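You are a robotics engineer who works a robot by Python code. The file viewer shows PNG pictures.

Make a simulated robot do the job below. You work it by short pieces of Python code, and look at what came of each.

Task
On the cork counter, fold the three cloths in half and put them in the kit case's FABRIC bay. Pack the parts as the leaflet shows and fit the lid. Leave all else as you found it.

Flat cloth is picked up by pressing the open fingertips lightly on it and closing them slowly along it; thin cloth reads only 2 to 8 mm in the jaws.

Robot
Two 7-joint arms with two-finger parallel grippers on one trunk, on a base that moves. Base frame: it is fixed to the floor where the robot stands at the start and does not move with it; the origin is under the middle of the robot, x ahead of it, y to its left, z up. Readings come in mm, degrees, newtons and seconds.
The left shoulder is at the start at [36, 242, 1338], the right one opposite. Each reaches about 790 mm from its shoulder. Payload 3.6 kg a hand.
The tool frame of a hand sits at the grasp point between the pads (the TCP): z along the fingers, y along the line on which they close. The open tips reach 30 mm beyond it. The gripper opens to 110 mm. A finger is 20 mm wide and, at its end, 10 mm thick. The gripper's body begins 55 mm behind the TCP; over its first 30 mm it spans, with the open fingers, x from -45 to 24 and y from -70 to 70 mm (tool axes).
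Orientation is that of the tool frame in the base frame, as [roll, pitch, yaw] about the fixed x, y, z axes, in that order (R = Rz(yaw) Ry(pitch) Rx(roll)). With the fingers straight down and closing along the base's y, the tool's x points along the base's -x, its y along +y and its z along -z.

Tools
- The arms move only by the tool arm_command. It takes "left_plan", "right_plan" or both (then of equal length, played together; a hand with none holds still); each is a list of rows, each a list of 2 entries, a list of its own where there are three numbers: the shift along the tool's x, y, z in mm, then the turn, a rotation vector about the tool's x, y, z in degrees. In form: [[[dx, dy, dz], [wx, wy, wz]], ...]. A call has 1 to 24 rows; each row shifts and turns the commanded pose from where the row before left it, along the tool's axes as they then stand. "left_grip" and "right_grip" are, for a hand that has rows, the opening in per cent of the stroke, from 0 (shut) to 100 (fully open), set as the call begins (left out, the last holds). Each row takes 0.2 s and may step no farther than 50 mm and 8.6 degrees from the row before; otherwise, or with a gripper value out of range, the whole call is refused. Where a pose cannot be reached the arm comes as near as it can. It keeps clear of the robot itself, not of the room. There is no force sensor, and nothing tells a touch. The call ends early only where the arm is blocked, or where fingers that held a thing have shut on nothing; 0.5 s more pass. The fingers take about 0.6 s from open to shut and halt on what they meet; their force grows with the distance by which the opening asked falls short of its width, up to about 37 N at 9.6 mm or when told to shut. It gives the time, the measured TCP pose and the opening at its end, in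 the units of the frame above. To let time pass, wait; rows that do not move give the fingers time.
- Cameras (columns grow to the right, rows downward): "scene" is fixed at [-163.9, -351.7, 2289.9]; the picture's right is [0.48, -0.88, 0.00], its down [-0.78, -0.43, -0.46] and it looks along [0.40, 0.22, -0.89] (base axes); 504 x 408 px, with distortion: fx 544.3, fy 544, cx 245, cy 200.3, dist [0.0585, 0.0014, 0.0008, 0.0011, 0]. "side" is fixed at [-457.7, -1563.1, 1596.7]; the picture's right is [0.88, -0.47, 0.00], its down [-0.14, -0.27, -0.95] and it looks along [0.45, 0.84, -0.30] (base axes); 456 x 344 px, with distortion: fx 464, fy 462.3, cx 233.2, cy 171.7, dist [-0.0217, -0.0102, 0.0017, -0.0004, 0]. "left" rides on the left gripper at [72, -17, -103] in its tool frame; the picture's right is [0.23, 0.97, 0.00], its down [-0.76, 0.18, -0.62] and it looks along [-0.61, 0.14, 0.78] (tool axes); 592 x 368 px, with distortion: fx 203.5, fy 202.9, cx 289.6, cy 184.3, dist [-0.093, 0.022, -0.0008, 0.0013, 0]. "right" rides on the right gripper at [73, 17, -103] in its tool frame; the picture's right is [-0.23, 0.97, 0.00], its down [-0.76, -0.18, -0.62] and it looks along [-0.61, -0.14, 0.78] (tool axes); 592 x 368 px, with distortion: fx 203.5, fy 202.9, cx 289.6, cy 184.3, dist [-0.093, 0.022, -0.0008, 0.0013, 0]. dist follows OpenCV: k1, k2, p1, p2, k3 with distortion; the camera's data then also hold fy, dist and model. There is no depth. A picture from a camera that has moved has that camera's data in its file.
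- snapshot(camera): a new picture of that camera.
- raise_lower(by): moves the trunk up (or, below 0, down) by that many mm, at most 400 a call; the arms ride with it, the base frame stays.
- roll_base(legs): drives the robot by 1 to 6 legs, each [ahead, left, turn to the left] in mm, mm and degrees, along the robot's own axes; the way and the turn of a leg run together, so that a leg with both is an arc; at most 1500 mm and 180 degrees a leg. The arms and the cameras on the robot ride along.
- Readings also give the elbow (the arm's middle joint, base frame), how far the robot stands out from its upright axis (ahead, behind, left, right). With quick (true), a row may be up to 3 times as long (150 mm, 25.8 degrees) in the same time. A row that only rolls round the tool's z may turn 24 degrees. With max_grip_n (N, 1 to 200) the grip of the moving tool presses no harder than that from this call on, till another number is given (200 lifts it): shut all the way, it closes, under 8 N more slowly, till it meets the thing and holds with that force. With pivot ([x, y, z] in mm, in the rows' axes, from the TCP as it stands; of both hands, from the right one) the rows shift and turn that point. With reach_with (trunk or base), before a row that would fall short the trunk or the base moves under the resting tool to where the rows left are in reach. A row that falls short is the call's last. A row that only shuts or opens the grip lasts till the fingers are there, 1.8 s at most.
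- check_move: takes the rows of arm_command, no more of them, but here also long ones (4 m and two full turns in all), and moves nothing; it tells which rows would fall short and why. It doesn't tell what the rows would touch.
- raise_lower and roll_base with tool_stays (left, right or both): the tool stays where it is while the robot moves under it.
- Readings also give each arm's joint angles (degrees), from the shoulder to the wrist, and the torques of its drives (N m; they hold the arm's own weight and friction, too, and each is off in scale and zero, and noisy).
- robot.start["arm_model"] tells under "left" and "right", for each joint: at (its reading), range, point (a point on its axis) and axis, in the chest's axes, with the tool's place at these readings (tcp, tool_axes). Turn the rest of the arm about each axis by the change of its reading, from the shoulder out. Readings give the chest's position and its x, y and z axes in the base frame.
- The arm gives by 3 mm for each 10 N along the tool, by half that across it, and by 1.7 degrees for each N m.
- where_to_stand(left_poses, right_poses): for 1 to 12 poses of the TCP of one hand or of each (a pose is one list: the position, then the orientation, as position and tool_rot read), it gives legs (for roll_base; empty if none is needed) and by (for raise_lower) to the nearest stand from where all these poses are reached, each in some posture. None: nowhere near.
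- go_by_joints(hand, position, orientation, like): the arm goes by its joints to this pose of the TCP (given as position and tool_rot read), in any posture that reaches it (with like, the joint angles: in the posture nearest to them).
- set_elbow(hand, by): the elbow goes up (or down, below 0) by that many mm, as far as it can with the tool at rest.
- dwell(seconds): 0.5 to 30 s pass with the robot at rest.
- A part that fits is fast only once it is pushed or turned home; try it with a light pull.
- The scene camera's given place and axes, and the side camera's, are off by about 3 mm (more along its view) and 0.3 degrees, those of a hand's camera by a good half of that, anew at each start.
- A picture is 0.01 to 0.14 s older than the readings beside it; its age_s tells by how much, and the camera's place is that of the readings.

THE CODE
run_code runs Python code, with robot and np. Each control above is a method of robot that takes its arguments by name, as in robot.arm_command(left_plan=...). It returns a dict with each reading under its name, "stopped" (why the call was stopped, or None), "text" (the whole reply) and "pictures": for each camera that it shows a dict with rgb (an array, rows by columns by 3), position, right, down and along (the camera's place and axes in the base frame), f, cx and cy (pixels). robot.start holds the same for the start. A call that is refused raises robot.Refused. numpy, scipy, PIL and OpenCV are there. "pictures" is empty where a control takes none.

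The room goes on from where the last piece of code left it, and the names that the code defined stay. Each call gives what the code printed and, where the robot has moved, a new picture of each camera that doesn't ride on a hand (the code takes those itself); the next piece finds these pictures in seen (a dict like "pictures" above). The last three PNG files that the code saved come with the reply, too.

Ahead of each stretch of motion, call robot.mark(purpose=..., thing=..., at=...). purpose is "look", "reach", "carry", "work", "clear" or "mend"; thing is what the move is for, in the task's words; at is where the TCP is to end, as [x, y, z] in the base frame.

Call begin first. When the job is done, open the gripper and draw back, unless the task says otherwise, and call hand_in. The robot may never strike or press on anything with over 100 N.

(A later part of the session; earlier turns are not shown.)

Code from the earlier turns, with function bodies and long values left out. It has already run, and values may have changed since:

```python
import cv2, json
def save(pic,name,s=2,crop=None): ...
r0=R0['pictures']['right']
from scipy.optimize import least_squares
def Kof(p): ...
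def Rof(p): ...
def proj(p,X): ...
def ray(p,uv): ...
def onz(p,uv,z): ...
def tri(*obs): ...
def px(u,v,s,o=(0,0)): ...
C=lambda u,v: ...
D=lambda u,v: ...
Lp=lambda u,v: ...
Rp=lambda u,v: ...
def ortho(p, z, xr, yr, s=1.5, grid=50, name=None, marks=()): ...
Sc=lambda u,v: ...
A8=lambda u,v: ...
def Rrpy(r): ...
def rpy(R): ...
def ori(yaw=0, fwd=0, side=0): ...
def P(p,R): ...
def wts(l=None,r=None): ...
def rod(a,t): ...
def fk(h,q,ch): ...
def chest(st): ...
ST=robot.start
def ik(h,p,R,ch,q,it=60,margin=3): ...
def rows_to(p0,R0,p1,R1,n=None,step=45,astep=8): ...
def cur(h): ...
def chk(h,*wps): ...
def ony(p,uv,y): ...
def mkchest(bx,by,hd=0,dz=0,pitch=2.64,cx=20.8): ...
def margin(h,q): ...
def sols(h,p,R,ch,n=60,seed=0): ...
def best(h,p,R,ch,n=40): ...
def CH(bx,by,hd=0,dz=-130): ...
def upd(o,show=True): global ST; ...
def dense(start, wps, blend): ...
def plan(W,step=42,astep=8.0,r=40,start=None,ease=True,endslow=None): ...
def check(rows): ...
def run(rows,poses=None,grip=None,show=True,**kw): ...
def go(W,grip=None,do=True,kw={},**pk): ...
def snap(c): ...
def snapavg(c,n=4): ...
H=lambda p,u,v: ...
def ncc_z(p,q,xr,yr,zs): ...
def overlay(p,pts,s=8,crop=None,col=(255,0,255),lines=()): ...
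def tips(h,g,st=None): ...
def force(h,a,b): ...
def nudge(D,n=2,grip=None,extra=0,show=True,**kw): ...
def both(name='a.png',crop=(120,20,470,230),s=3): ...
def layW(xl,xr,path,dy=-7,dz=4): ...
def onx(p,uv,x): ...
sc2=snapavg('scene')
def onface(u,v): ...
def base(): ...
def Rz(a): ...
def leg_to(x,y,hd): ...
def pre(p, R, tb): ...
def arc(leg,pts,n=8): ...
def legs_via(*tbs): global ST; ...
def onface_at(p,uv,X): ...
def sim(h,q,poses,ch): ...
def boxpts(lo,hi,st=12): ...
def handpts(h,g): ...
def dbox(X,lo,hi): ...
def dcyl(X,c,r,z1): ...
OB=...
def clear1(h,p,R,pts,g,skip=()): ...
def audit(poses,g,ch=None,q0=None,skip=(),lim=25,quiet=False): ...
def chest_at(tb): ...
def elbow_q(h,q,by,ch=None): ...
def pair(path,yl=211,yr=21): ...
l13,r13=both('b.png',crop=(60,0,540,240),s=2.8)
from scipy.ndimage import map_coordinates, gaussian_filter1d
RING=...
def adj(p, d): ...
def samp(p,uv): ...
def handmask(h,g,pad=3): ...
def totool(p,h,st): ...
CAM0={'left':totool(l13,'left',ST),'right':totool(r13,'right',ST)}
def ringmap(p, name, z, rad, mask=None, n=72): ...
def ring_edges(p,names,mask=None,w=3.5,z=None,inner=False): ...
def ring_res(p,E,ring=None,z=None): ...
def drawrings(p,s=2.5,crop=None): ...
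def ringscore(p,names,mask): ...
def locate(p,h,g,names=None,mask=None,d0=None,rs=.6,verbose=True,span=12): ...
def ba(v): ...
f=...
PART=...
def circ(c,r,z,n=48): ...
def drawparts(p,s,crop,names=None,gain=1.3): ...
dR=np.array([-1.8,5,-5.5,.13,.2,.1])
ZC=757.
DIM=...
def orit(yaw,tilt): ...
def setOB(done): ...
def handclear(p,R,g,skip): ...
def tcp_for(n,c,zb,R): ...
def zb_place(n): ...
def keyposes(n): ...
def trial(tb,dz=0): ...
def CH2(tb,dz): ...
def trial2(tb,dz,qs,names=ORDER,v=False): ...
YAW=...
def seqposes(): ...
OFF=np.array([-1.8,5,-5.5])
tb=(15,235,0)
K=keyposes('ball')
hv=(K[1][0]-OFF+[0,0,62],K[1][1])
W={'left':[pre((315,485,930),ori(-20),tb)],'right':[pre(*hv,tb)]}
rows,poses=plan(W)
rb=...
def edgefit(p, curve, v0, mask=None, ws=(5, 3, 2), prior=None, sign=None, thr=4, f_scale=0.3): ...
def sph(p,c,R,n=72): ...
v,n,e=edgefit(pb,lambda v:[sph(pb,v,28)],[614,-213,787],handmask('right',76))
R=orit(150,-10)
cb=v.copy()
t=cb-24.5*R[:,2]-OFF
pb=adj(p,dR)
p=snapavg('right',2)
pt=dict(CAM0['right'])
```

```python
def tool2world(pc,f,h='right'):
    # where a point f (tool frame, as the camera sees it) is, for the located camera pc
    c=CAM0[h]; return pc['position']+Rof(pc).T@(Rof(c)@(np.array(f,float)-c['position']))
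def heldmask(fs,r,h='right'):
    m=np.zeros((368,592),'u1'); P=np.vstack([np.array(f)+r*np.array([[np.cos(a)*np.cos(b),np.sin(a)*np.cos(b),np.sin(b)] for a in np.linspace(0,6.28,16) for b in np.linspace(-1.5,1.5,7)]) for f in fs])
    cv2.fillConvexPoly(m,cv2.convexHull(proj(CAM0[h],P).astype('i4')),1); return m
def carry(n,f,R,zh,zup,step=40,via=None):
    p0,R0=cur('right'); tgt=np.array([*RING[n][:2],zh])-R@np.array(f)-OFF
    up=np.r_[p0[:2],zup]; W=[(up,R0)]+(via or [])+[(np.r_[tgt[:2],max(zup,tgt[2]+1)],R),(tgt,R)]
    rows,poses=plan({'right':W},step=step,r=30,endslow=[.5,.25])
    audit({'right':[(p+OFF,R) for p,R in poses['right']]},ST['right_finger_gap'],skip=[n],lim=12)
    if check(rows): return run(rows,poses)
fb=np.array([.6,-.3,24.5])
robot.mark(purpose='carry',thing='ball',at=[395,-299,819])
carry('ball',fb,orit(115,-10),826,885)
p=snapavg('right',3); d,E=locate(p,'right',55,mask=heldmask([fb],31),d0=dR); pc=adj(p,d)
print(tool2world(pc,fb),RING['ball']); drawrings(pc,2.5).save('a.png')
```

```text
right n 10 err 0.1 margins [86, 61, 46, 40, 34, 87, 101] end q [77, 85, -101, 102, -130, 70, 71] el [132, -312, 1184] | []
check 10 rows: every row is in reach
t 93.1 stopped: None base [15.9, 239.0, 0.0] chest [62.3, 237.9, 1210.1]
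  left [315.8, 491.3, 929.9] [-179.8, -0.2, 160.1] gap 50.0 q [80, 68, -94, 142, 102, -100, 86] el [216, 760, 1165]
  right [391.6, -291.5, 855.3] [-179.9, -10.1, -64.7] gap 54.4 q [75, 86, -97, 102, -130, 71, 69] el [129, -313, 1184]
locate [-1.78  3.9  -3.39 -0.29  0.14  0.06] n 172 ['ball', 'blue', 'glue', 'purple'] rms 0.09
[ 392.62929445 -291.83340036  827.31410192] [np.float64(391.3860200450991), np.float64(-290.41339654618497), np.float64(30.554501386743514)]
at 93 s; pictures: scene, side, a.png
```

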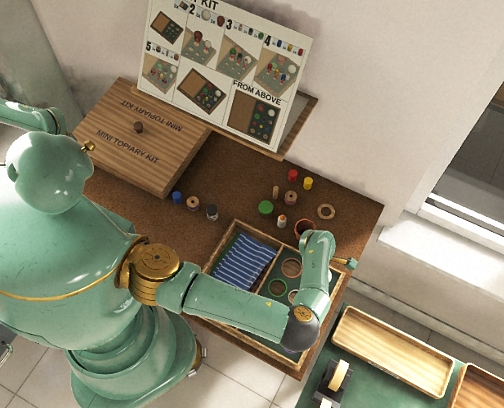

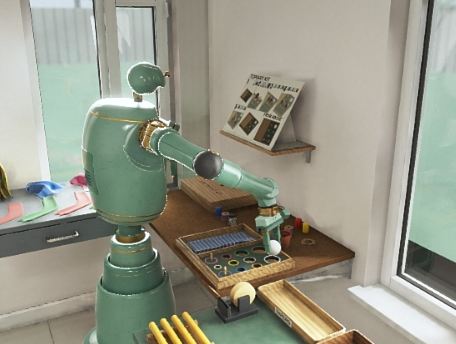

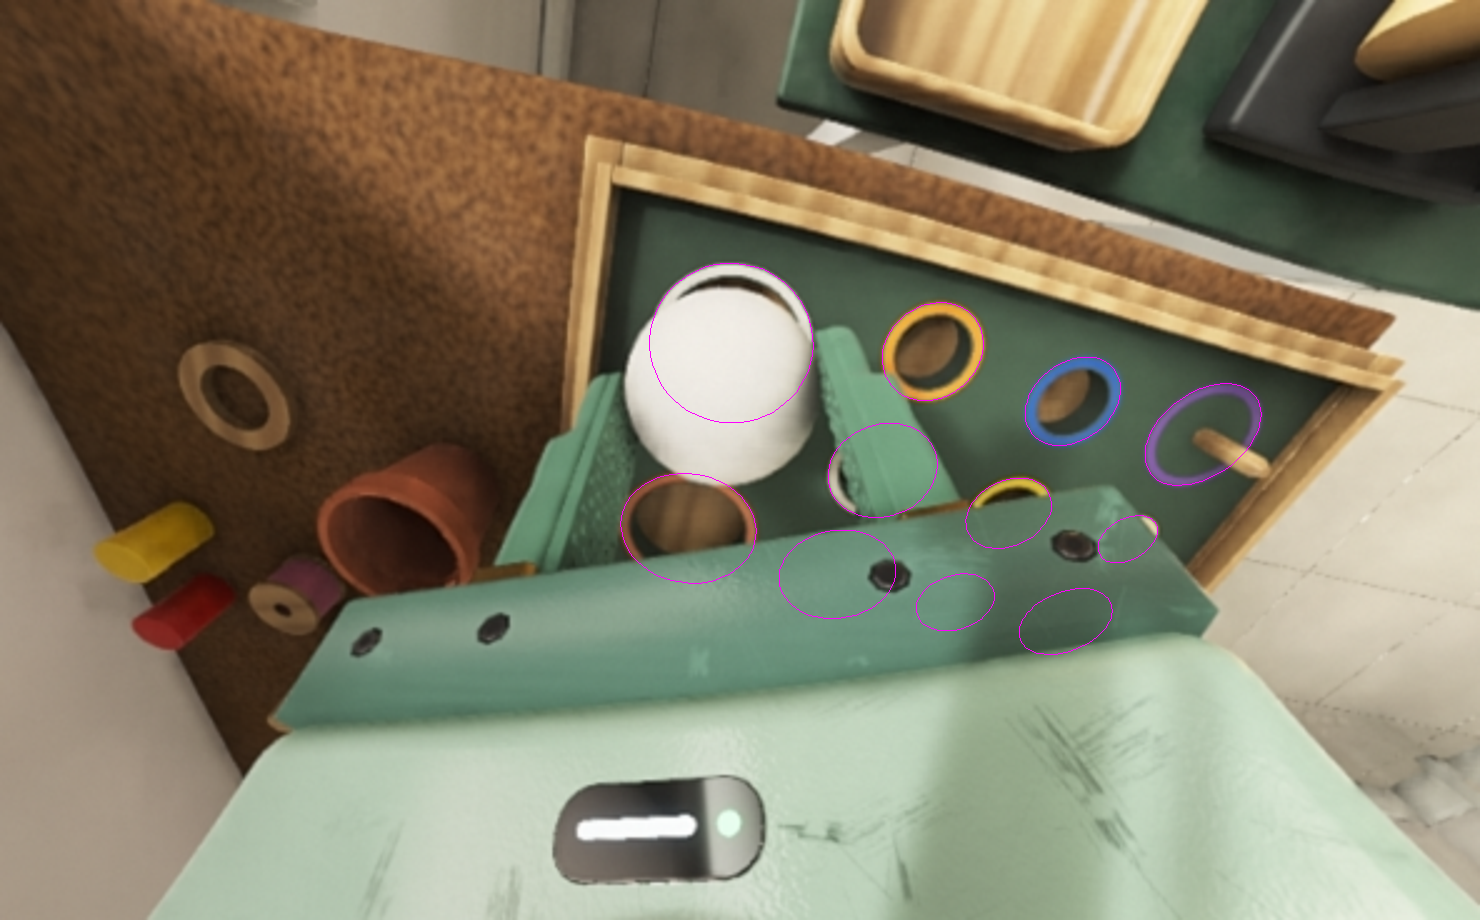

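```python
def lower(dxy,dz,prof=(.4,.3,.18,.08,.04),show=True):
    R=cur('right')[1]; A=ST
    rows={'right':[[(R.T@np.array([dxy[0]*(i==0),dxy[1]*(i==0),dz*w/sum(prof)])).tolist(),[0,0,0]] for i,w in enumerate(prof)]}
    o=run(rows,show=False); mv=np.array(o['right_position'])-A['right_position']
    print('asked',np.round([*dxy,dz],1),'moved',mv.round(1),'at',o['right_position'],o['right_tool_rot'],'gap',o['right_finger_gap'],'dF',force('right',A,o)); return mv
w=tool2world(pc,fb); lower(np.array(RING['ball'][:2])-w[:2],789.5-w[2])
p=snapavg('right',3); d,E=locate(p,'right',55,mask=heldmask([fb],31),d0=d); pc=adj(p,d)
print(edgefit(pc,lambda v:[sph(pc,v,28)],tool2world(pc,fb),handmask('right',55))); save(p,'a.png',3,(120,20,470,230))
```

```text
asked [ -1.2   1.4 -37.8] moved [ -1.5   2.1 -33.7] at [390.1, -289.4, 821.6] [-179.9, -10.3, -64.8] gap 54.4 dF [ 0.2 -0.   7.9]
locate [-1.81  4.16 -3.54 -0.3   0.09  0.13] n 153 ['blue', 'glue', 'pot', 'purple'] rms 0.08
(array([ 391.18669977, -289.4067705 ,  792.95036278]), 47, 0.12)
at 94 s; pictures: scene, side, a.png
```

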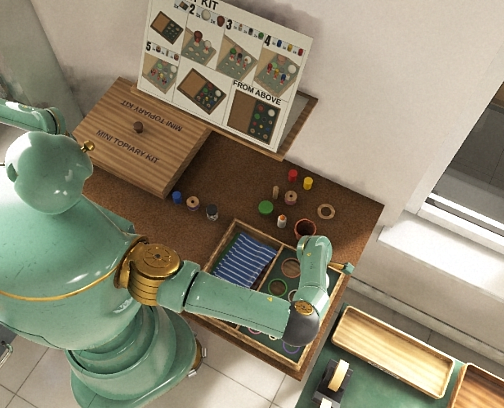

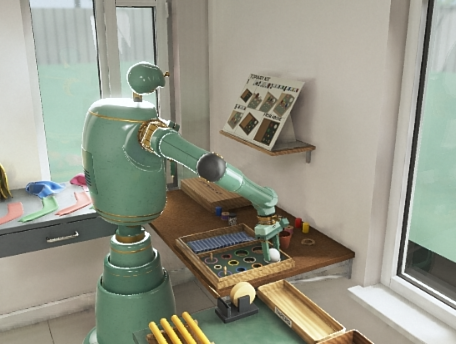

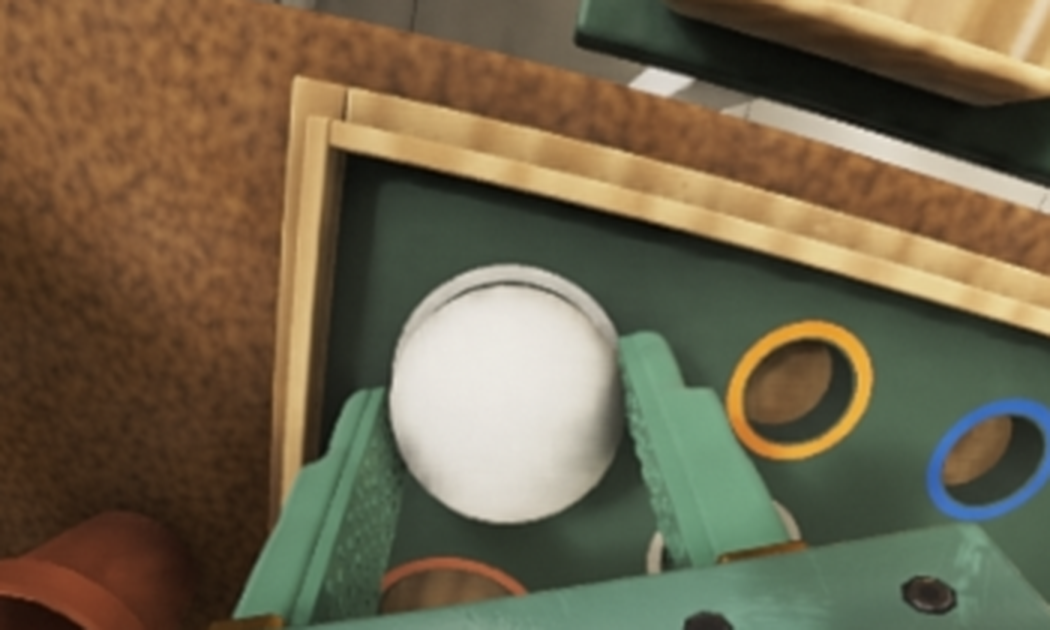

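```python
done=['ball']; setOB(done)
def release(g): 
    return nudge({'right':(0,0,0)},n=1,grip={'right':g},max_grip_n=200)
def to_pick(n,g,zup,hov=42,rise=None,via=None):
    yp,yq,t=YAW[n]; R=orit(yp,t); a=tcp_for(n,PART[n]['c'],ZC,R)-OFF; p0,R0=cur('right')
    robot.mark(purpose='reach',thing=NAME[n],at=a.round().tolist())
    hv=a+[0,0,hov]; W=[(np.r_[p0[:2],zup],R0)]+(via or [])+([(np.r_[hv[:2],zup],R)] if zup>hv[2]+8 else [])+[(hv,R)]
    rows,poses=plan({'right':W},r=28,endslow=[.5,.25])
    audit({'right':[(p+OFF,R) for p,R in poses['right'][1:]]},g,lim=14)
    return rows,poses
NAME={'ball':'ball','pot':'pot','glue':'glue bottle','dark':'jar with the dark lid','green':'jar with the green lid','blue':'blue paint','yellow':'yellow paint','red':'red paint','pink':'pink spool','purple':'purple spool','dowel':'dowel'}
robot.mark(purpose='clear',thing='ball',at=[390,-289,875])
release(64)
rows,poses=to_pick('pot',64,878)
if check(rows): run(rows,poses,{'right':64})
p=snapavg('right',3); d,E=locate(p,'right',64,d0=dR,names=['pot','green','dark','glue','red','yellow','blue']); pc=adj(p,d)
drawparts(pc,3,(60,0,540,260),['pot','glue','green']).save('a.png')
```

```text
right moved [-0.1  0.5 -4.3] at [390.0, -288.9, 817.3] [180.0, -10.3, -64.7] gap 64.5 dF [  3.3  -0.2 -12.6]
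right n 6 err 0.2 margins [89, 62, 51, 40, 34, 80, 105] end q [81, 62, -94, 83, -120, 84, 40] el [247, -265, 1158] | []
check 7 rows: every row is in reach
t 96.8 stopped: None base [15.9, 239.0, 0.0] chest [62.6, 238.1, 1209.9]
  left [315.7, 491.4, 929.7] [-179.8, -0.2, 160.1] gap 50.0 q [81, 68, -94, 142, 102, -100, 86] el [216, 760, 1165]
  right [511.5, -195.0, 876.8] [-179.7, 0.2, -42.0] gap 64.5 q [84, 62, -97, 82, -118, 84, 39] el [247, -266, 1165]
locate [-1.71  4.23 -4.7  -0.    0.12  0.09] n 239 ['blue', 'dark', 'glue', 'green', 'pot', 'yellow'] rms 0.13
at 97 s; pictures: scene, side, a.png
```

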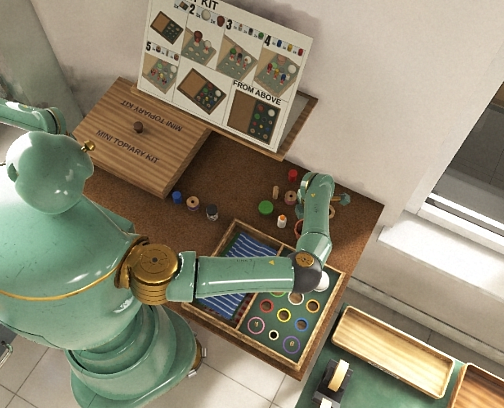

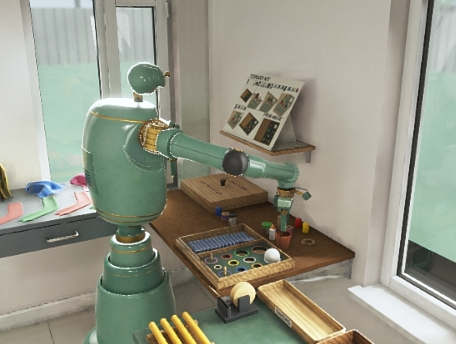

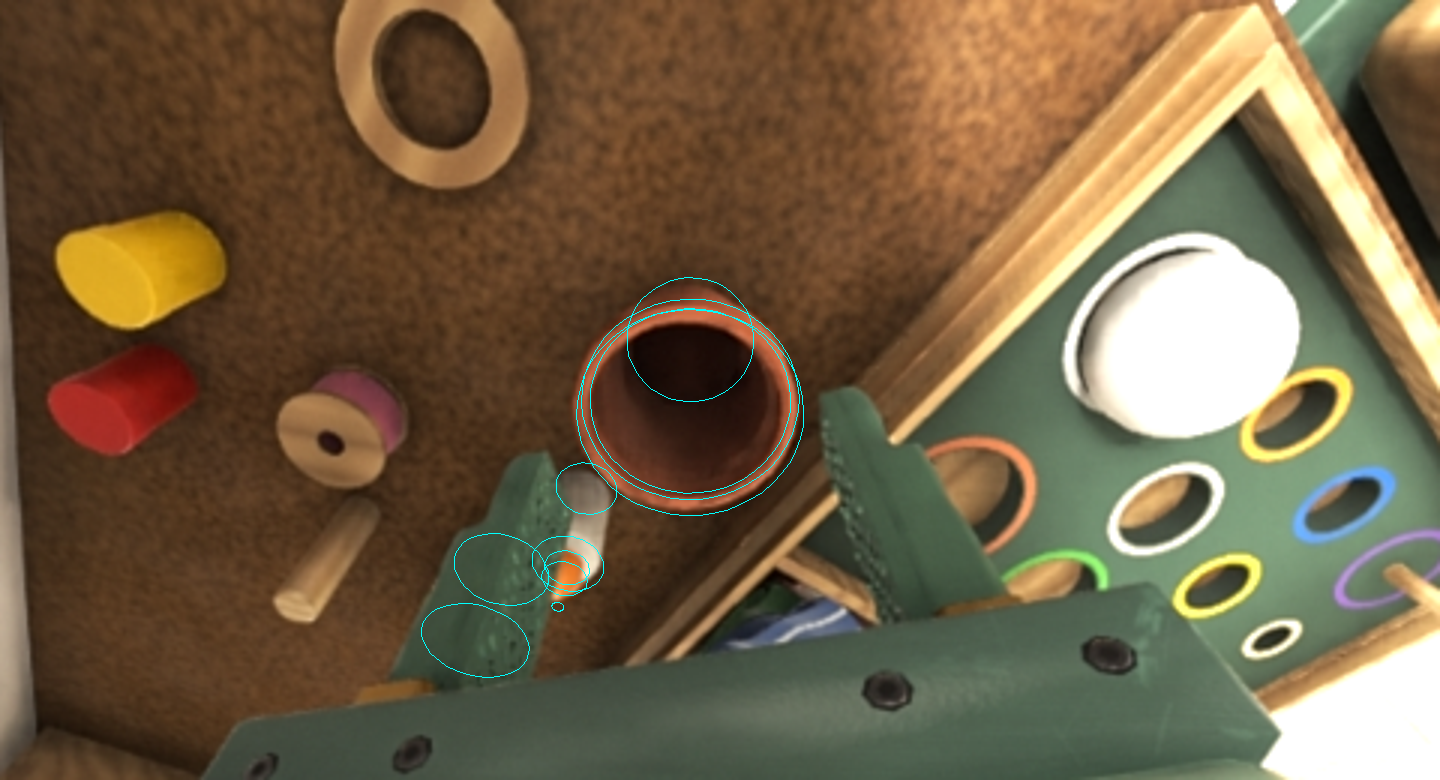

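```python
def mfit(views,curve,v0,ws=(4,2.5,1.5),prior=None,thr=4):
    v=np.array(v0,float)
    def pts(p,v):
        U=[];N=[]
        for L in curve(v,p):
            u=proj(p,L); t=np.gradient(u,axis=0); t/=np.linalg.norm(t,axis=1)[:,None]+1e-9; U.append(u);N.append(np.c_[t[:,1],-t[:,0]])
        return np.vstack(U),np.vstack(N)
    for w0 in ws:
        D=[]
        for p,mask in views:
            w=w0 if p['f']<300 else max(1,w0/3); Hh,Ww=p['rgb'].shape[:2]
            U,N=pts(p,v); s=np.arange(-w-1,w+1.01,.25); Q=U[:,None]+N[:,None]*s[None,:,None]
            I=samp(p,Q.reshape(-1,2)).reshape(len(U),len(s),3); g=np.linalg.norm(gaussian_filter1d(I,2.,axis=1,order=1),axis=2)*4
            j=np.argmax(g[:,3:-3],1)+3; ii=np.arange(len(U)); ok=(g[ii,j]>thr)&(j>3)&(j<len(s)-4)&(U[:,0]>2)&(U[:,1]>2)&(U[:,0]<Ww-3)&(U[:,1]<Hh-3)
            o=.5*(g[ii,j-1]-g[ii,j+1])/(g[ii,j-1]-2*g[ii,j]+g[ii,j+1]-1e-9); T=U+N*(s[j]+.25*np.clip(o,-1,1))[:,None]
            if mask is not None: ok&=mask[np.clip(U[:,1].round().astype(int),0,Hh-1),np.clip(U[:,0].round().astype(int),0,Ww-1)]==0
            D.append((p,T,N,ok))
        R_=lambda v:[((pts(p,v)[0]-T)*N).sum(1)[ok] for p,T,N,ok in D]
        v=least_squares(lambda v:np.concatenate(R_(v)+([np.atleast_1d(prior(v))] if prior else [])),v,loss='cauchy',f_scale=.3).x
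    return v.round(2),[(len(r),round(float(np.sqrt(np.median(r**2))),2) if len(r) else 0) for r in R_(v)]
def sil(p,c,prof,n=40):
    # outline of a solid of revolution: convex hull of its circles, as 3D points
    X=np.vstack([circ(c,r,z,n*2)[:-1] for r,z in prof]); uv=proj(p,X); idx=cv2.convexHull(uv.astype('f4'),returnPoints=False)[:,0]
    Y=X[np.r_[idx,idx[0]]]; u=proj(p,Y); s=np.r_[0,np.cumsum(np.linalg.norm(np.diff(u,axis=0),axis=1))]
    a=np.arctan2(*(u-u.mean(0)).T[::-1]); return Y,u,s
def frustum(p,c,r0,z0,r1,z1,n=16):
    # top circle, visible half of the bottom circle and both side lines
    d=p['position'][:2]-np.array(c); a0=np.arctan2(d[1],d[0]); D=np.linalg.norm(d)
    k=(r1-r0)/(z1-z0); rc=r0+k*(p['position'][2]-z0); out=[circ(c,r1,z1,40)]
    if D>rc*1.05:
        h=np.arccos(rc/D); a=np.linspace(a0-h,a0+h,n); out.append(np.c_[c[0]+r0*np.cos(a),c[1]+r0*np.sin(a),np.full(n,z0)])
        for aa in (a0-h,a0+h):
            t=np.linspace(.1,.9,8); r=r0+(r1-r0)*t; out.append(np.c_[c[0]+r*np.cos(aa),c[1]+r*np.sin(aa),z0+(z1-z0)*t])
    return out
pP=pc; mP=handmask('right',64); r0c=adj(r0,f.x[33:].reshape(-1,6)[5]); m0=handmask('right',110)
print('pot outer',mfit([(pP,mP),(r0c,m0),(sc2,None)],lambda v,p:[circ(v[:2],v[3],v[2])],[509,-188.5,818,31.5]))
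print('pot inner',mfit([(pP,mP),(r0c,m0)],lambda v,p:[circ(v[:2],v[3],v[2])],[509,-188.5,818,27]))
for nm,r,z in (('yellow',13.5,799),('red',13.5,799)):
    print(nm,mfit([(pP,mP),(pb0:=adj(rb,dR),handmask('right',76))],lambda v,p:frustum(p,v[:2],v[3],v[4],v[3],v[2]),PART[nm]['c']+[z,r,758]))
print('pink',mfit([(pP,mP),(r0c,m0),(sc2,None)],lambda v,p:[circ(v[:2],v[3],v[2]),circ(v[:2],v[4],v[2],20)],[601,-97,789,19.5,4.5]))
print('dowel',mfit([(pP,mP),(r0c,m0)],lambda v,p:frustum(p,v[:2],v[3],758,v[3],v[2]),[584,-50,825,8]))
print('glue hole',mfit([(pP,mP)],lambda v,p:[circ(RING['glue'],v[0],780)],[15]),'pot hole',mfit([(adj(r13,dR),None)],lambda v,p:[circ(v[1:],v[0],780)],[27]+RING['pot'][:2]))
```

```text
pot outer (array([ 510.22, -188.09,  817.21,   31.53]), [(45, 0.13), (37, 0.68), (32, 0.46)])
pot inner (array([ 507.96, -188.57,  817.42,   29.49]), [(43, 0.56), (40, 0.2)])
yellow (array([ 670.41, -121.39,  799.08,   13.5 ,  766.36]), [(66, 0.29), (70, 0.39)])
red (array([672.35, -67.31, 799.37,  13.52, 763.63]), [(71, 0.21), (70, 0.76)])
pink (array([601.76, -94.14, 784.33,  19.38,   4.82]), [(68, 0.12), (68, 0.19), (67, 0.54)])
dowel (array([586.83, -45.65, 819.59,   8.  ]), [(68, 0.24), (67, 0.56)])
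glue hole (array([14.58]), [(48, 0.16)]) pot hole (array([  26.93,  391.6 , -202.79]), [(48, 0.09)])
at 97 s; pictures: none, as the robot has not moved
```

```python
p13=adj(r13,f.x[33:].reshape(-1,6)[0])
def floorarc(c,r,z,p):
    d=np.array(c[:2])-p['position'][:2]; a0=np.arctan2(d[1],d[0]); a=np.linspace(a0-.9,a0+.9,20); return np.c_[c[0]+r*np.cos(a),c[1]+r*np.sin(a),np.full(20,z)]
print('floor',mfit([(p13,None)],lambda v,p:[floorarc(RING['pot'],26.9,v[0],p),floorarc(RING['ball'],26.6,v[0],p)],[764]))
v,e=mfit([(pP,mP)],lambda v,p:[circ(v[:2],31.5,v[2])],[509.5,-188.3,817]); print(v,e)
def grasp_at(n,c,ztip,d,g,N,step=22):
    yp,yq,t=YAW[n]; R=orit(yp,t); tgt=np.array([c[0],c[1],ztip+7])-23*R[:,2]-d[:3]
    rows,poses=plan({'right':[(tgt,R)]},step=step,endslow=[.55,.25]); audit({'right':[(p+d[:3],R) for p,R in poses['right']]},g,skip=[n],lim=12)
    run(rows,poses,{'right':g},show=False); print('at',ST['right_position'],'want',tgt.round(1),ST['stopped'])
grasp_at('pot',v[:2],800,d,78,15)
p=snapavg('right',2); pc=adj(p,d); print(mfit([(pc,handmask('right',78))],lambda v,p:[circ(v[:2],31.5,v[2])],v))
drawparts(pc,3,(120,20,470,230),['pot']).save('a.png')
```

```text
floor (array([764.51]), [(40, 0.17)])
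[ 510.37 -188.28  817.68] [(46, 0.13)]
right n 4 err 0.1 margins [88, 82, 50, 62, 46, 83, 130] end q [78, 59, -97, 78, -117, 77, 42] el [257, -255, 1143] | []
at [511.6, -192.7, 834.7] want [ 512.1 -192.5  834.7] None
(array([ 510.39, -188.17,  816.52]), [(39, 0.21)])
at 98 s; pictures: scene, side, a.png
```

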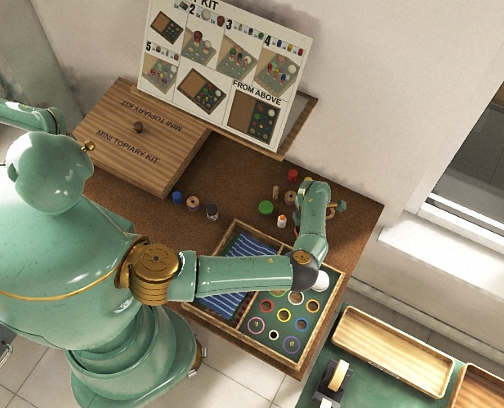

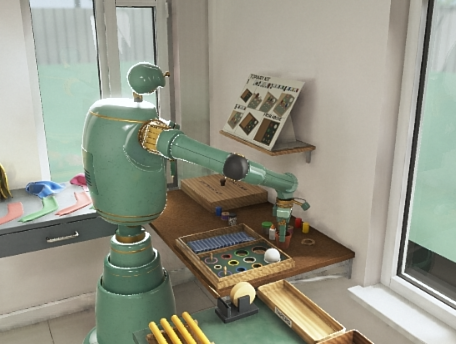

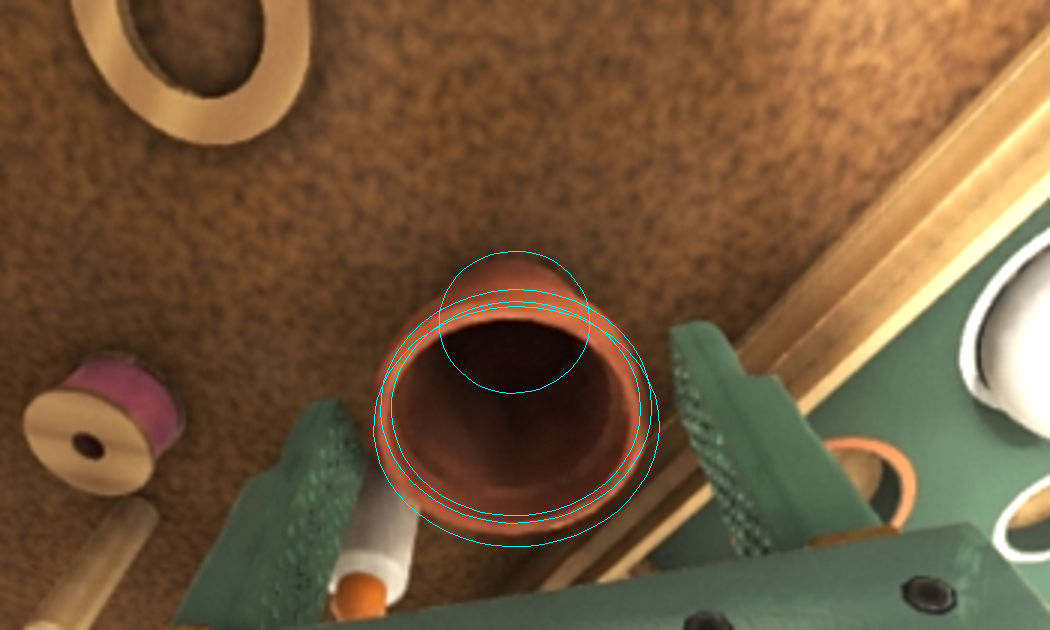

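```python
def toolpic(n=3):
    p=snapavg('right',n); pt=dict(CAM0['right']); pt['rgb']=p['rgb']; return p,pt
ZC=758.5
o=nudge({'right':(0,0,0)},n=1,grip={'right':0},max_grip_n=16)
p,pt=toolpic(); g=ST['right_finger_gap']; vt,e=mfit([(pt,handmask('right',g))],lambda v,p:[circ(v[:2],31.5,v[2])],[0,0,13]); print(vt,e)
fp=np.array([vt[0],vt[1],13+58.5])
robot.mark(purpose='carry',thing='pot',at=[393,-207,841])
carry('pot',fp,orit(130,0),792,885)
p,pt=toolpic(); print(mfit([(pt,handmask('right',g))],lambda v,p:[circ(v[:2],31.5,v[2])],vt))
d,E=locate(p,'right',g,mask=heldmask([[0,0,25],[0,0,50]],33),d0=dR,names=[n for n in RING if n not in done]); pc=adj(p,d)
print(tool2world(pc,fp),np.round(RING['pot'],1)); drawrings(pc,2.5).save('a.png')
```

```text
right moved [-0.1 -0.6  0.5] at [511.5, -193.3, 835.2] [180.0, 0.0, -42.0] gap 62.2 dF [-1.5  0.2  0.4]
[-0.42  0.07 13.23] [(30, 0.13)]
right n 6 err 0.2 margins [86, 65, 48, 35, 40, 80, 114] end q [79, 81, -99, 108, -124, 77, 58] el [153, -307, 1180] | []
check 6 rows: every row is in reach
t 100.8 stopped: None base [15.9, 239.0, 0.0] chest [62.5, 237.9, 1209.9]
  left [315.6, 491.3, 929.8] [-179.8, -0.2, 160.1] gap 50.0 q [81, 69, -94, 142, 102, -100, 86] el [216, 760, 1165]
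  right [393.6, -207.7, 868.6] [179.8, 0.1, -49.9] gap 62.2 q [78, 82, -97, 108, -124, 79, 56] el [151, -308, 1180]
(array([-0.39, -0.05, 13.16]), [(32, 0.12)])
locate [-1.57  4.26 -3.85 -0.14  0.09  0.13] n 439 ['blue', 'dark', 'dowel', 'glue', 'pot', 'purple', 'yellow'] rms 0.1
[ 391.77358278 -203.1570163   793.18930008] [ 391.4 -203.1   30.8]
at 101 s; pictures: scene, side, a.png
```

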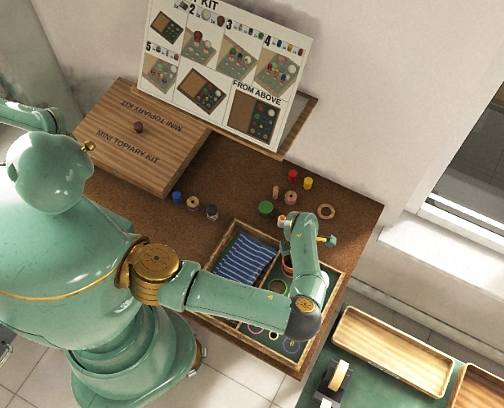

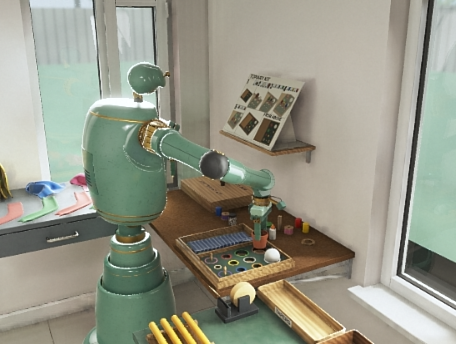

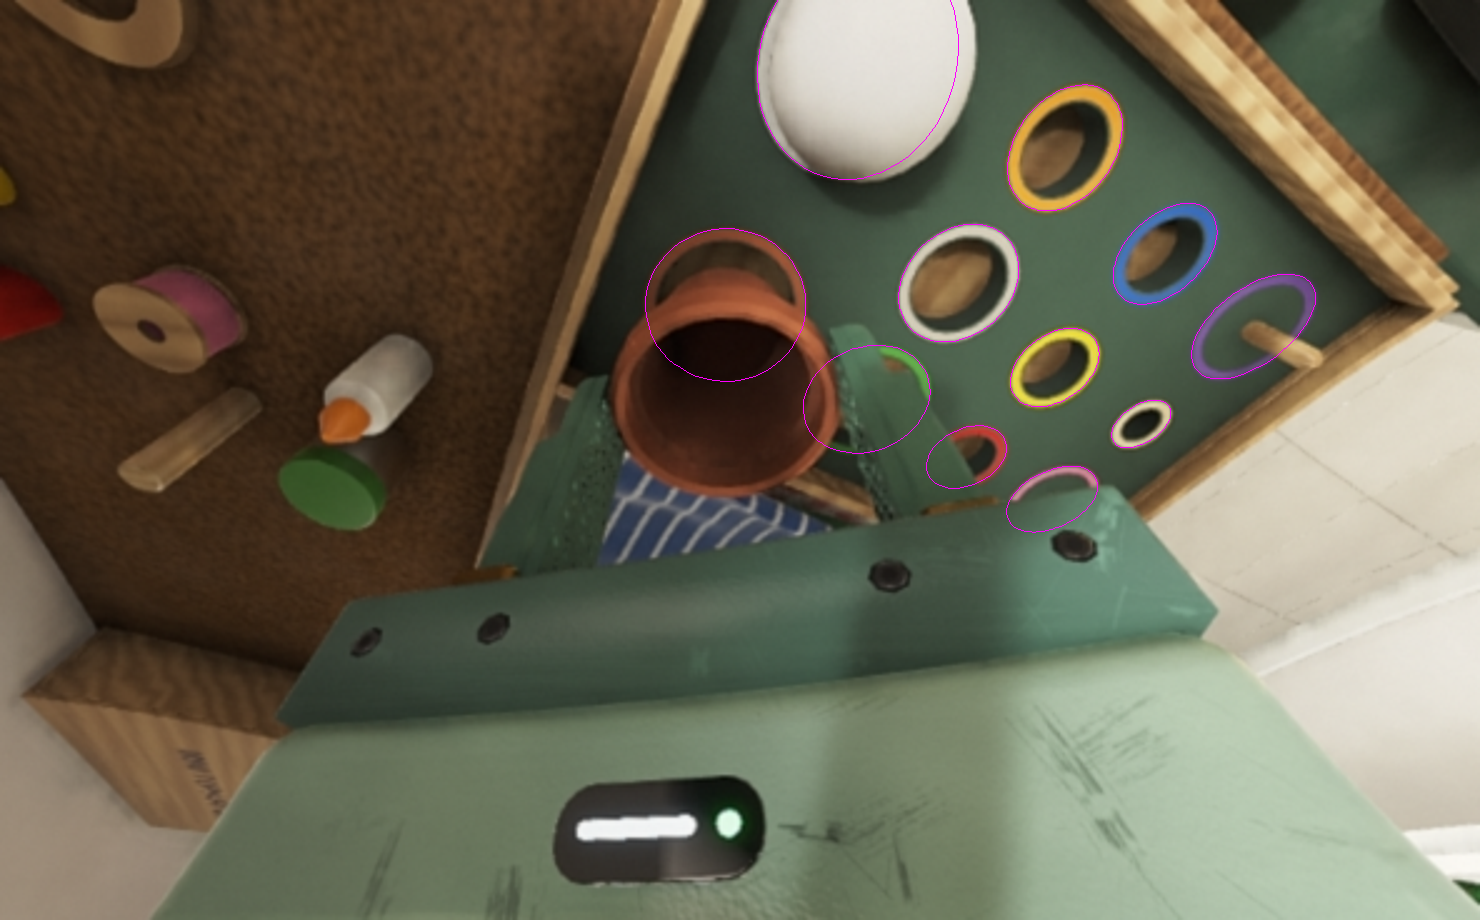

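```python
pG=pc; mG=handmask('right',62)
w=tool2world(pc,fp); lower(np.array(RING['pot'][:2])-w[:2],763.5-w[2])
print('glue',mfit([(pG,mG)],lambda v,p:frustum(p,v[:2],v[3],ZC,v[3],v[2]),[509,-111,806,13]))
print('green',mfit([(pG,mG),(r0c,m0),(sc2,None)],lambda v,p:[circ(v[:2],v[3],v[2])],[520,-48,800,22.5]))
print('pink',mfit([(pG,mG),(pP,mP)],lambda v,p:[circ(v[:2],v[3],v[2]),circ(v[:2],v[4],v[2],20)],[601,-96,787,19.5,4.5]))
print('dowel',mfit([(pG,mG),(pP,mP)],lambda v,p:frustum(p,v[:2],v[3],ZC,v[3],v[2]),[585,-49,823,8]))
drawparts(pG,9,(20,90,190,220),['glue','green','dowel','pink']).save('a.png')
```

```text
asked [ -0.3   0.  -29.7] moved [ -0.6   0.  -29.4] at [393.0, -207.7, 839.2] [179.8, 0.0, -49.9] gap 62.2 dF [-0.1  0.   0.7]
glue (array([ 512.07, -107.7 ,  799.36,   13.36]), [(63, 0.15)])
green (array([522.55, -48.78, 801.13,  22.51]), [(48, 0.16), (47, 0.78), (41, 0.19)])
pink (array([601.24, -95.86, 786.58,  19.14,   4.87]), [(68, 0.1), (68, 0.09)])
dowel (array([586.24, -48.7 , 821.95,   7.98]), [(65, 0.2), (65, 0.26)])
at 102 s; pictures: scene, side, a.png
```

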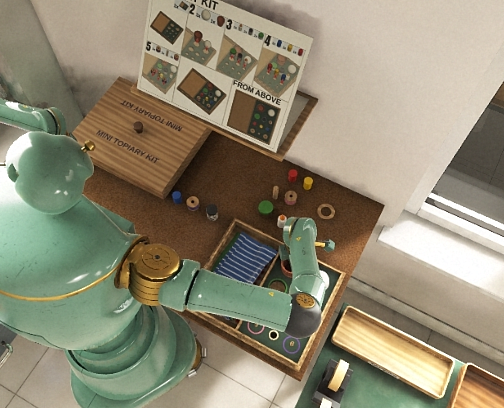

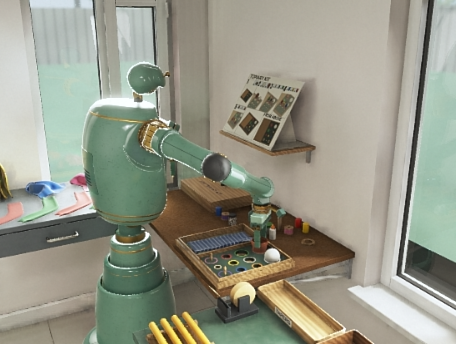

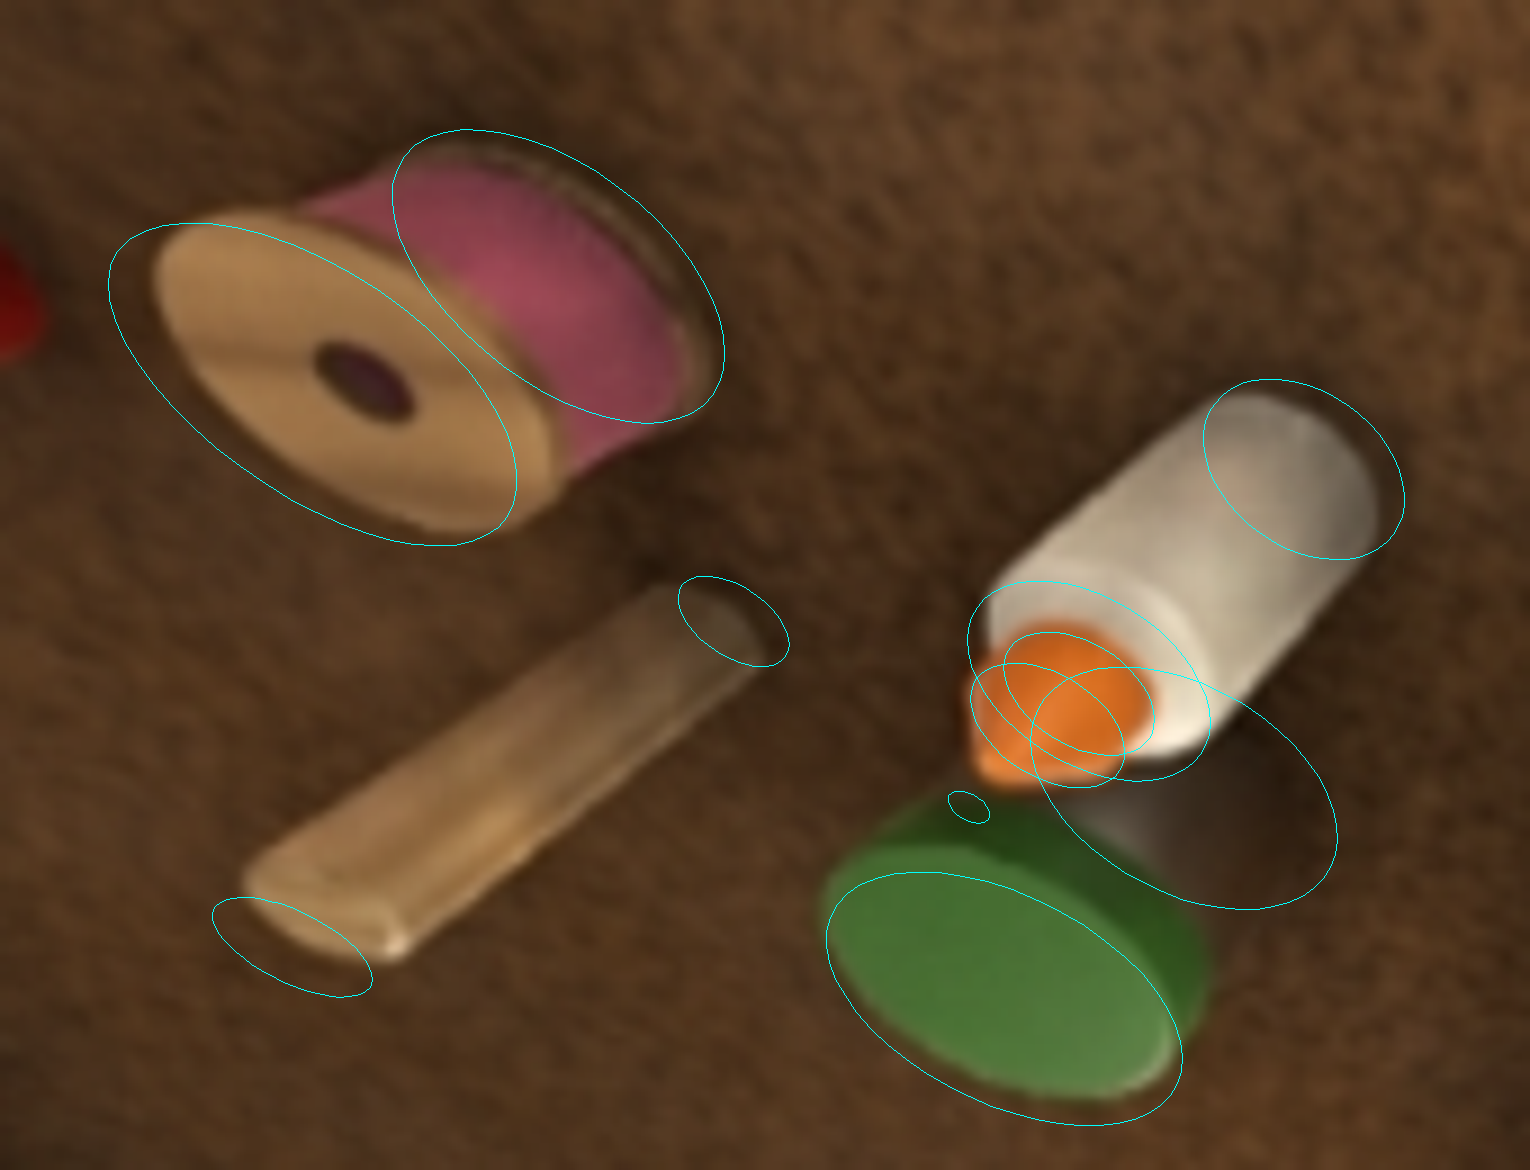

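```python
PART['glue']['c']=[510.5,-110.5]; PART['green']['c']=[522,-48]; PART['pink']['c']=[601.3,-96]; PART['dowel']['c']=[586,-49]; PART['yellow']['c']=[670.4,-121.3]; PART['red']['c']=[672.3,-67.2]
DIM.update({'glue':(13,65,25),'green':(22.5,42,22),'blue':(13.5,40,21),'yellow':(13.5,40,22),'red':(13.5,40,22),'dark':(17.5,53,30),'purple':(19.2,28,8),'pink':(19.2,28,8),'dowel':(8,64,38),'pot':(31.5,59,42),'ball':(28,58,26)})
def zb_place(n): return 780 if n in('pink','purple') else 764
o=nudge({'right':(0,0,-1.5)},n=1,grip={'right':72},max_grip_n=200)
done.append('pot'); setOB(done)
robot.mark(purpose='clear',thing='pot',at=[393,-207,872])
rows,poses=to_pick('glue',72,876,hov=52)
if check(rows):
    run({'right':rows['right'][:2]},None,show=False); run({'right':rows['right'][2:]},None,{'right':42})
def look(g,mask=None,d0=None):
    p=snapavg('right',3); m=occl(p) if mask is None else occl(p)|mask
    d,E=locate(p,'right',g,mask=m,d0=dR if d0 is None else d0,names=[n for n in RING if n not in done or n in('pink','purple')]); return adj(p,d),d
def occl(p,skip=()):
    q=adj(p,dR); m=np.zeros((368,592),'u1')
    for k,o in OB.items():
        if k in skip: continue
        if o[0]=='c' and (k in DIM or k.startswith('peg')): X=np.vstack([circ(o[1],o[2]+.5,z,16) for z in ((781 if (k in done or k.startswith('peg')) else ZC),o[3]+2)])
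        elif k in('wN','wF','wR','div'): X=boxpts(np.array([*o[1][:2],780.]),np.array(o[2],float),20)
        else: continue
        c=(X-q['position'])@Rof(q).T; X=X[(c[:,2]>10)&((c[:,0]**2+c[:,1]**2)<5*c[:,2]**2)]
        if len(X)>3:
            if o[0]=='c': cv2.fillConvexPoly(m,cv2.convexHull(proj(q,X).astype('i4')),1)
    return m
pc,d=look(42)
v,e=mfit([(pc,handmask('right',42))],lambda v,p:frustum(p,v[:2],v[2],ZC,v[2],800)[1:],[510.5,-110.5,13]); print(v,e)
PART['glue']['prof']=[(13,0),(13,41),(8,46),(8,54),(2,65)]; PART['glue']['c']=list(v[:2]); drawparts(pc,6,(200,60,400,220),['glue']).save('a.png')
```

```text
right moved [ 0.5  0.  -1.3] at [393.5, -207.7, 837.9] [179.8, 0.1, -50.4] gap 72.2 dF [ 0.3  0.  -1.2]
right n 5 err 0.2 margins [90, 71, 51, 39, 39, 78, 97] end q [80, 56, -93, 90, -125, 86, 75] el [271, -246, 1147] | [(('shelf', 'wrist'), 10, 4), (('glue', 'fing'), 13, 2)]
check 6 rows: every row is in reach
t 105.0 stopped: None base [15.9, 239.0, 0.0] chest [62.5, 238.1, 1210.0]
  left [315.6, 491.4, 929.7] [-179.8, -0.2, 160.1] gap 50.0 q [81, 68, -94, 142, 102, -100, 86] el [216, 760, 1165]
  right [511.6, -114.8, 871.3] [179.9, -0.1, -64.5] gap 42.2 q [82, 56, -96, 90, -124, 86, 75] el [272, -247, 1154]
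locate [ 0.41  7.48 -0.75 -0.43 -0.29  0.32] n 87 ['green', 'pink', 'red'] rms 0.11
[ 513.43 -106.78   13.58] [(32, 0.08)]
at 105 s; pictures: scene, side, a.png
```

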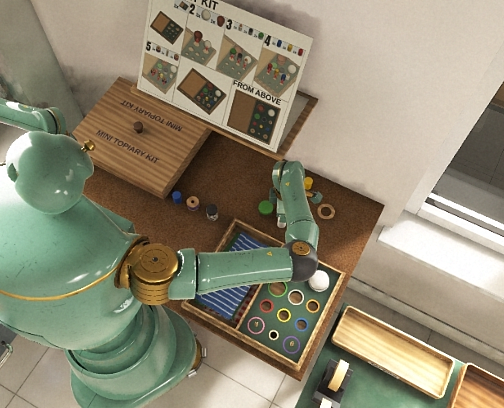

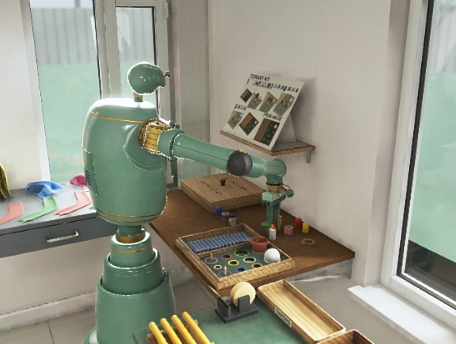

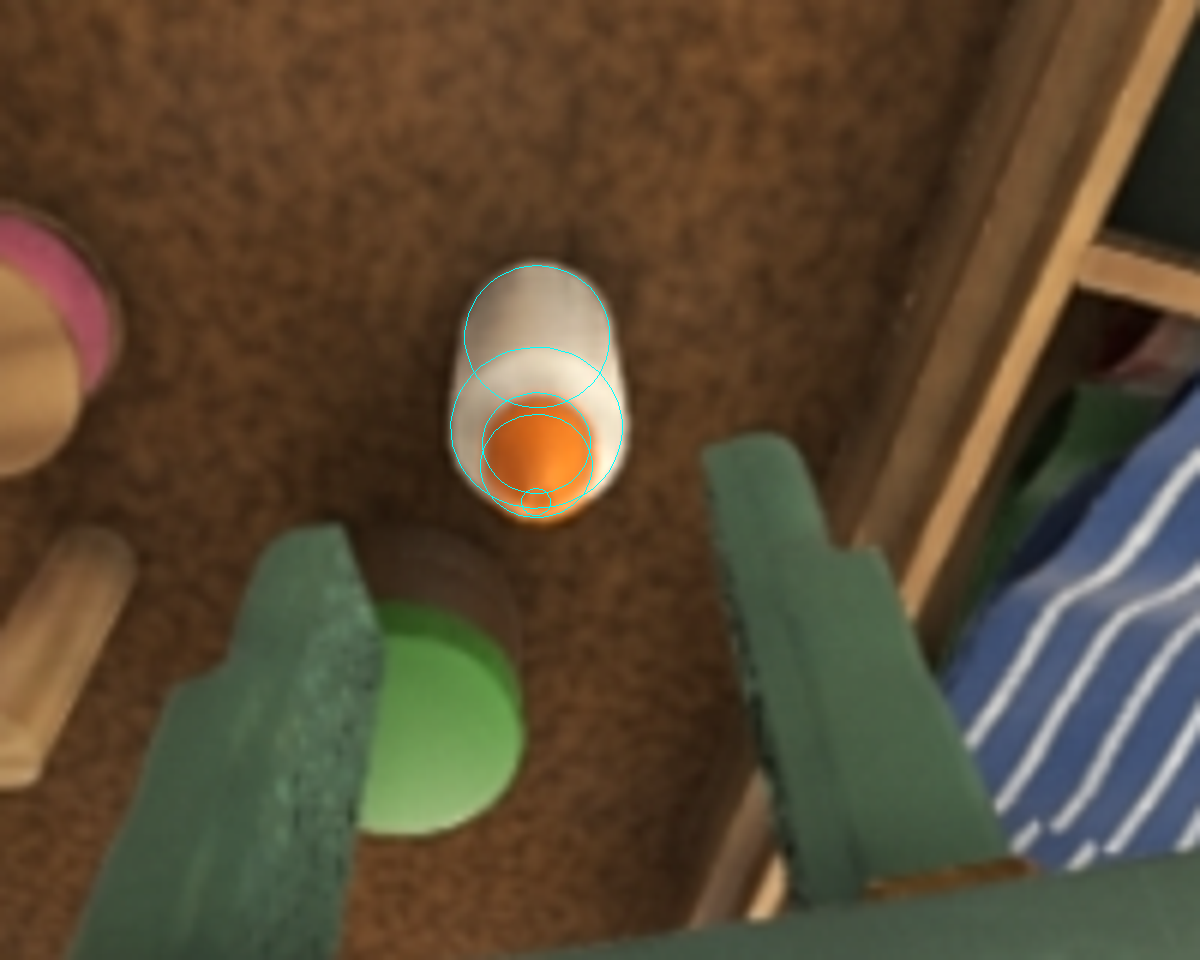

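```python
dP=np.array([-1.7,4.3,-4.7,0,.12,.09]); ZC=759.
p=snapavg('right',3); pc=adj(p,dP)
v,e=mfit([(pc,handmask('right',42))],lambda v,p:frustum(p,v[:2],v[2],ZC,v[2],800)[1:],[511,-110,13]); print(v,e)
grasp_at('glue',v[:2],ZC+25,dP,42,15)
p=snapavg('right',3); pc=adj(p,dP); v2,e=mfit([(pc,handmask('right',42))],lambda v,p:frustum(p,v[:2],v[2],ZC,v[2],800)[1:],v); print(v2,e)
def world2tool(pc,X,h='right'):
    c=CAM0[h]; return c['position']+Rof(c).T@(Rof(pc)@(np.array(X,float)-pc['position']))
print('bottom in tool',world2tool(pc,[*v2[:2],ZC]))
PART['glue']['c']=list(v2[:2]); drawparts(pc,6,(200,60,400,220),['glue']).save('a.png')
```

```text
[ 510.44 -109.6    13.36] [(32, 0.09)]
right n 4 err 0.2 margins [90, 76, 51, 56, 40, 81, 95] end q [75, 53, -95, 84, -124, 78, 77] el [279, -233, 1126] | []
at [512.3, -114.0, 818.1] want [ 512.1 -113.9  818.7] None
[ 510.73 -109.24   13.35] [(32, 0.11)]
bottom in tool [-0.15626243  0.55806334 54.36584352]
at 106 s; pictures: scene, side, a.png
```

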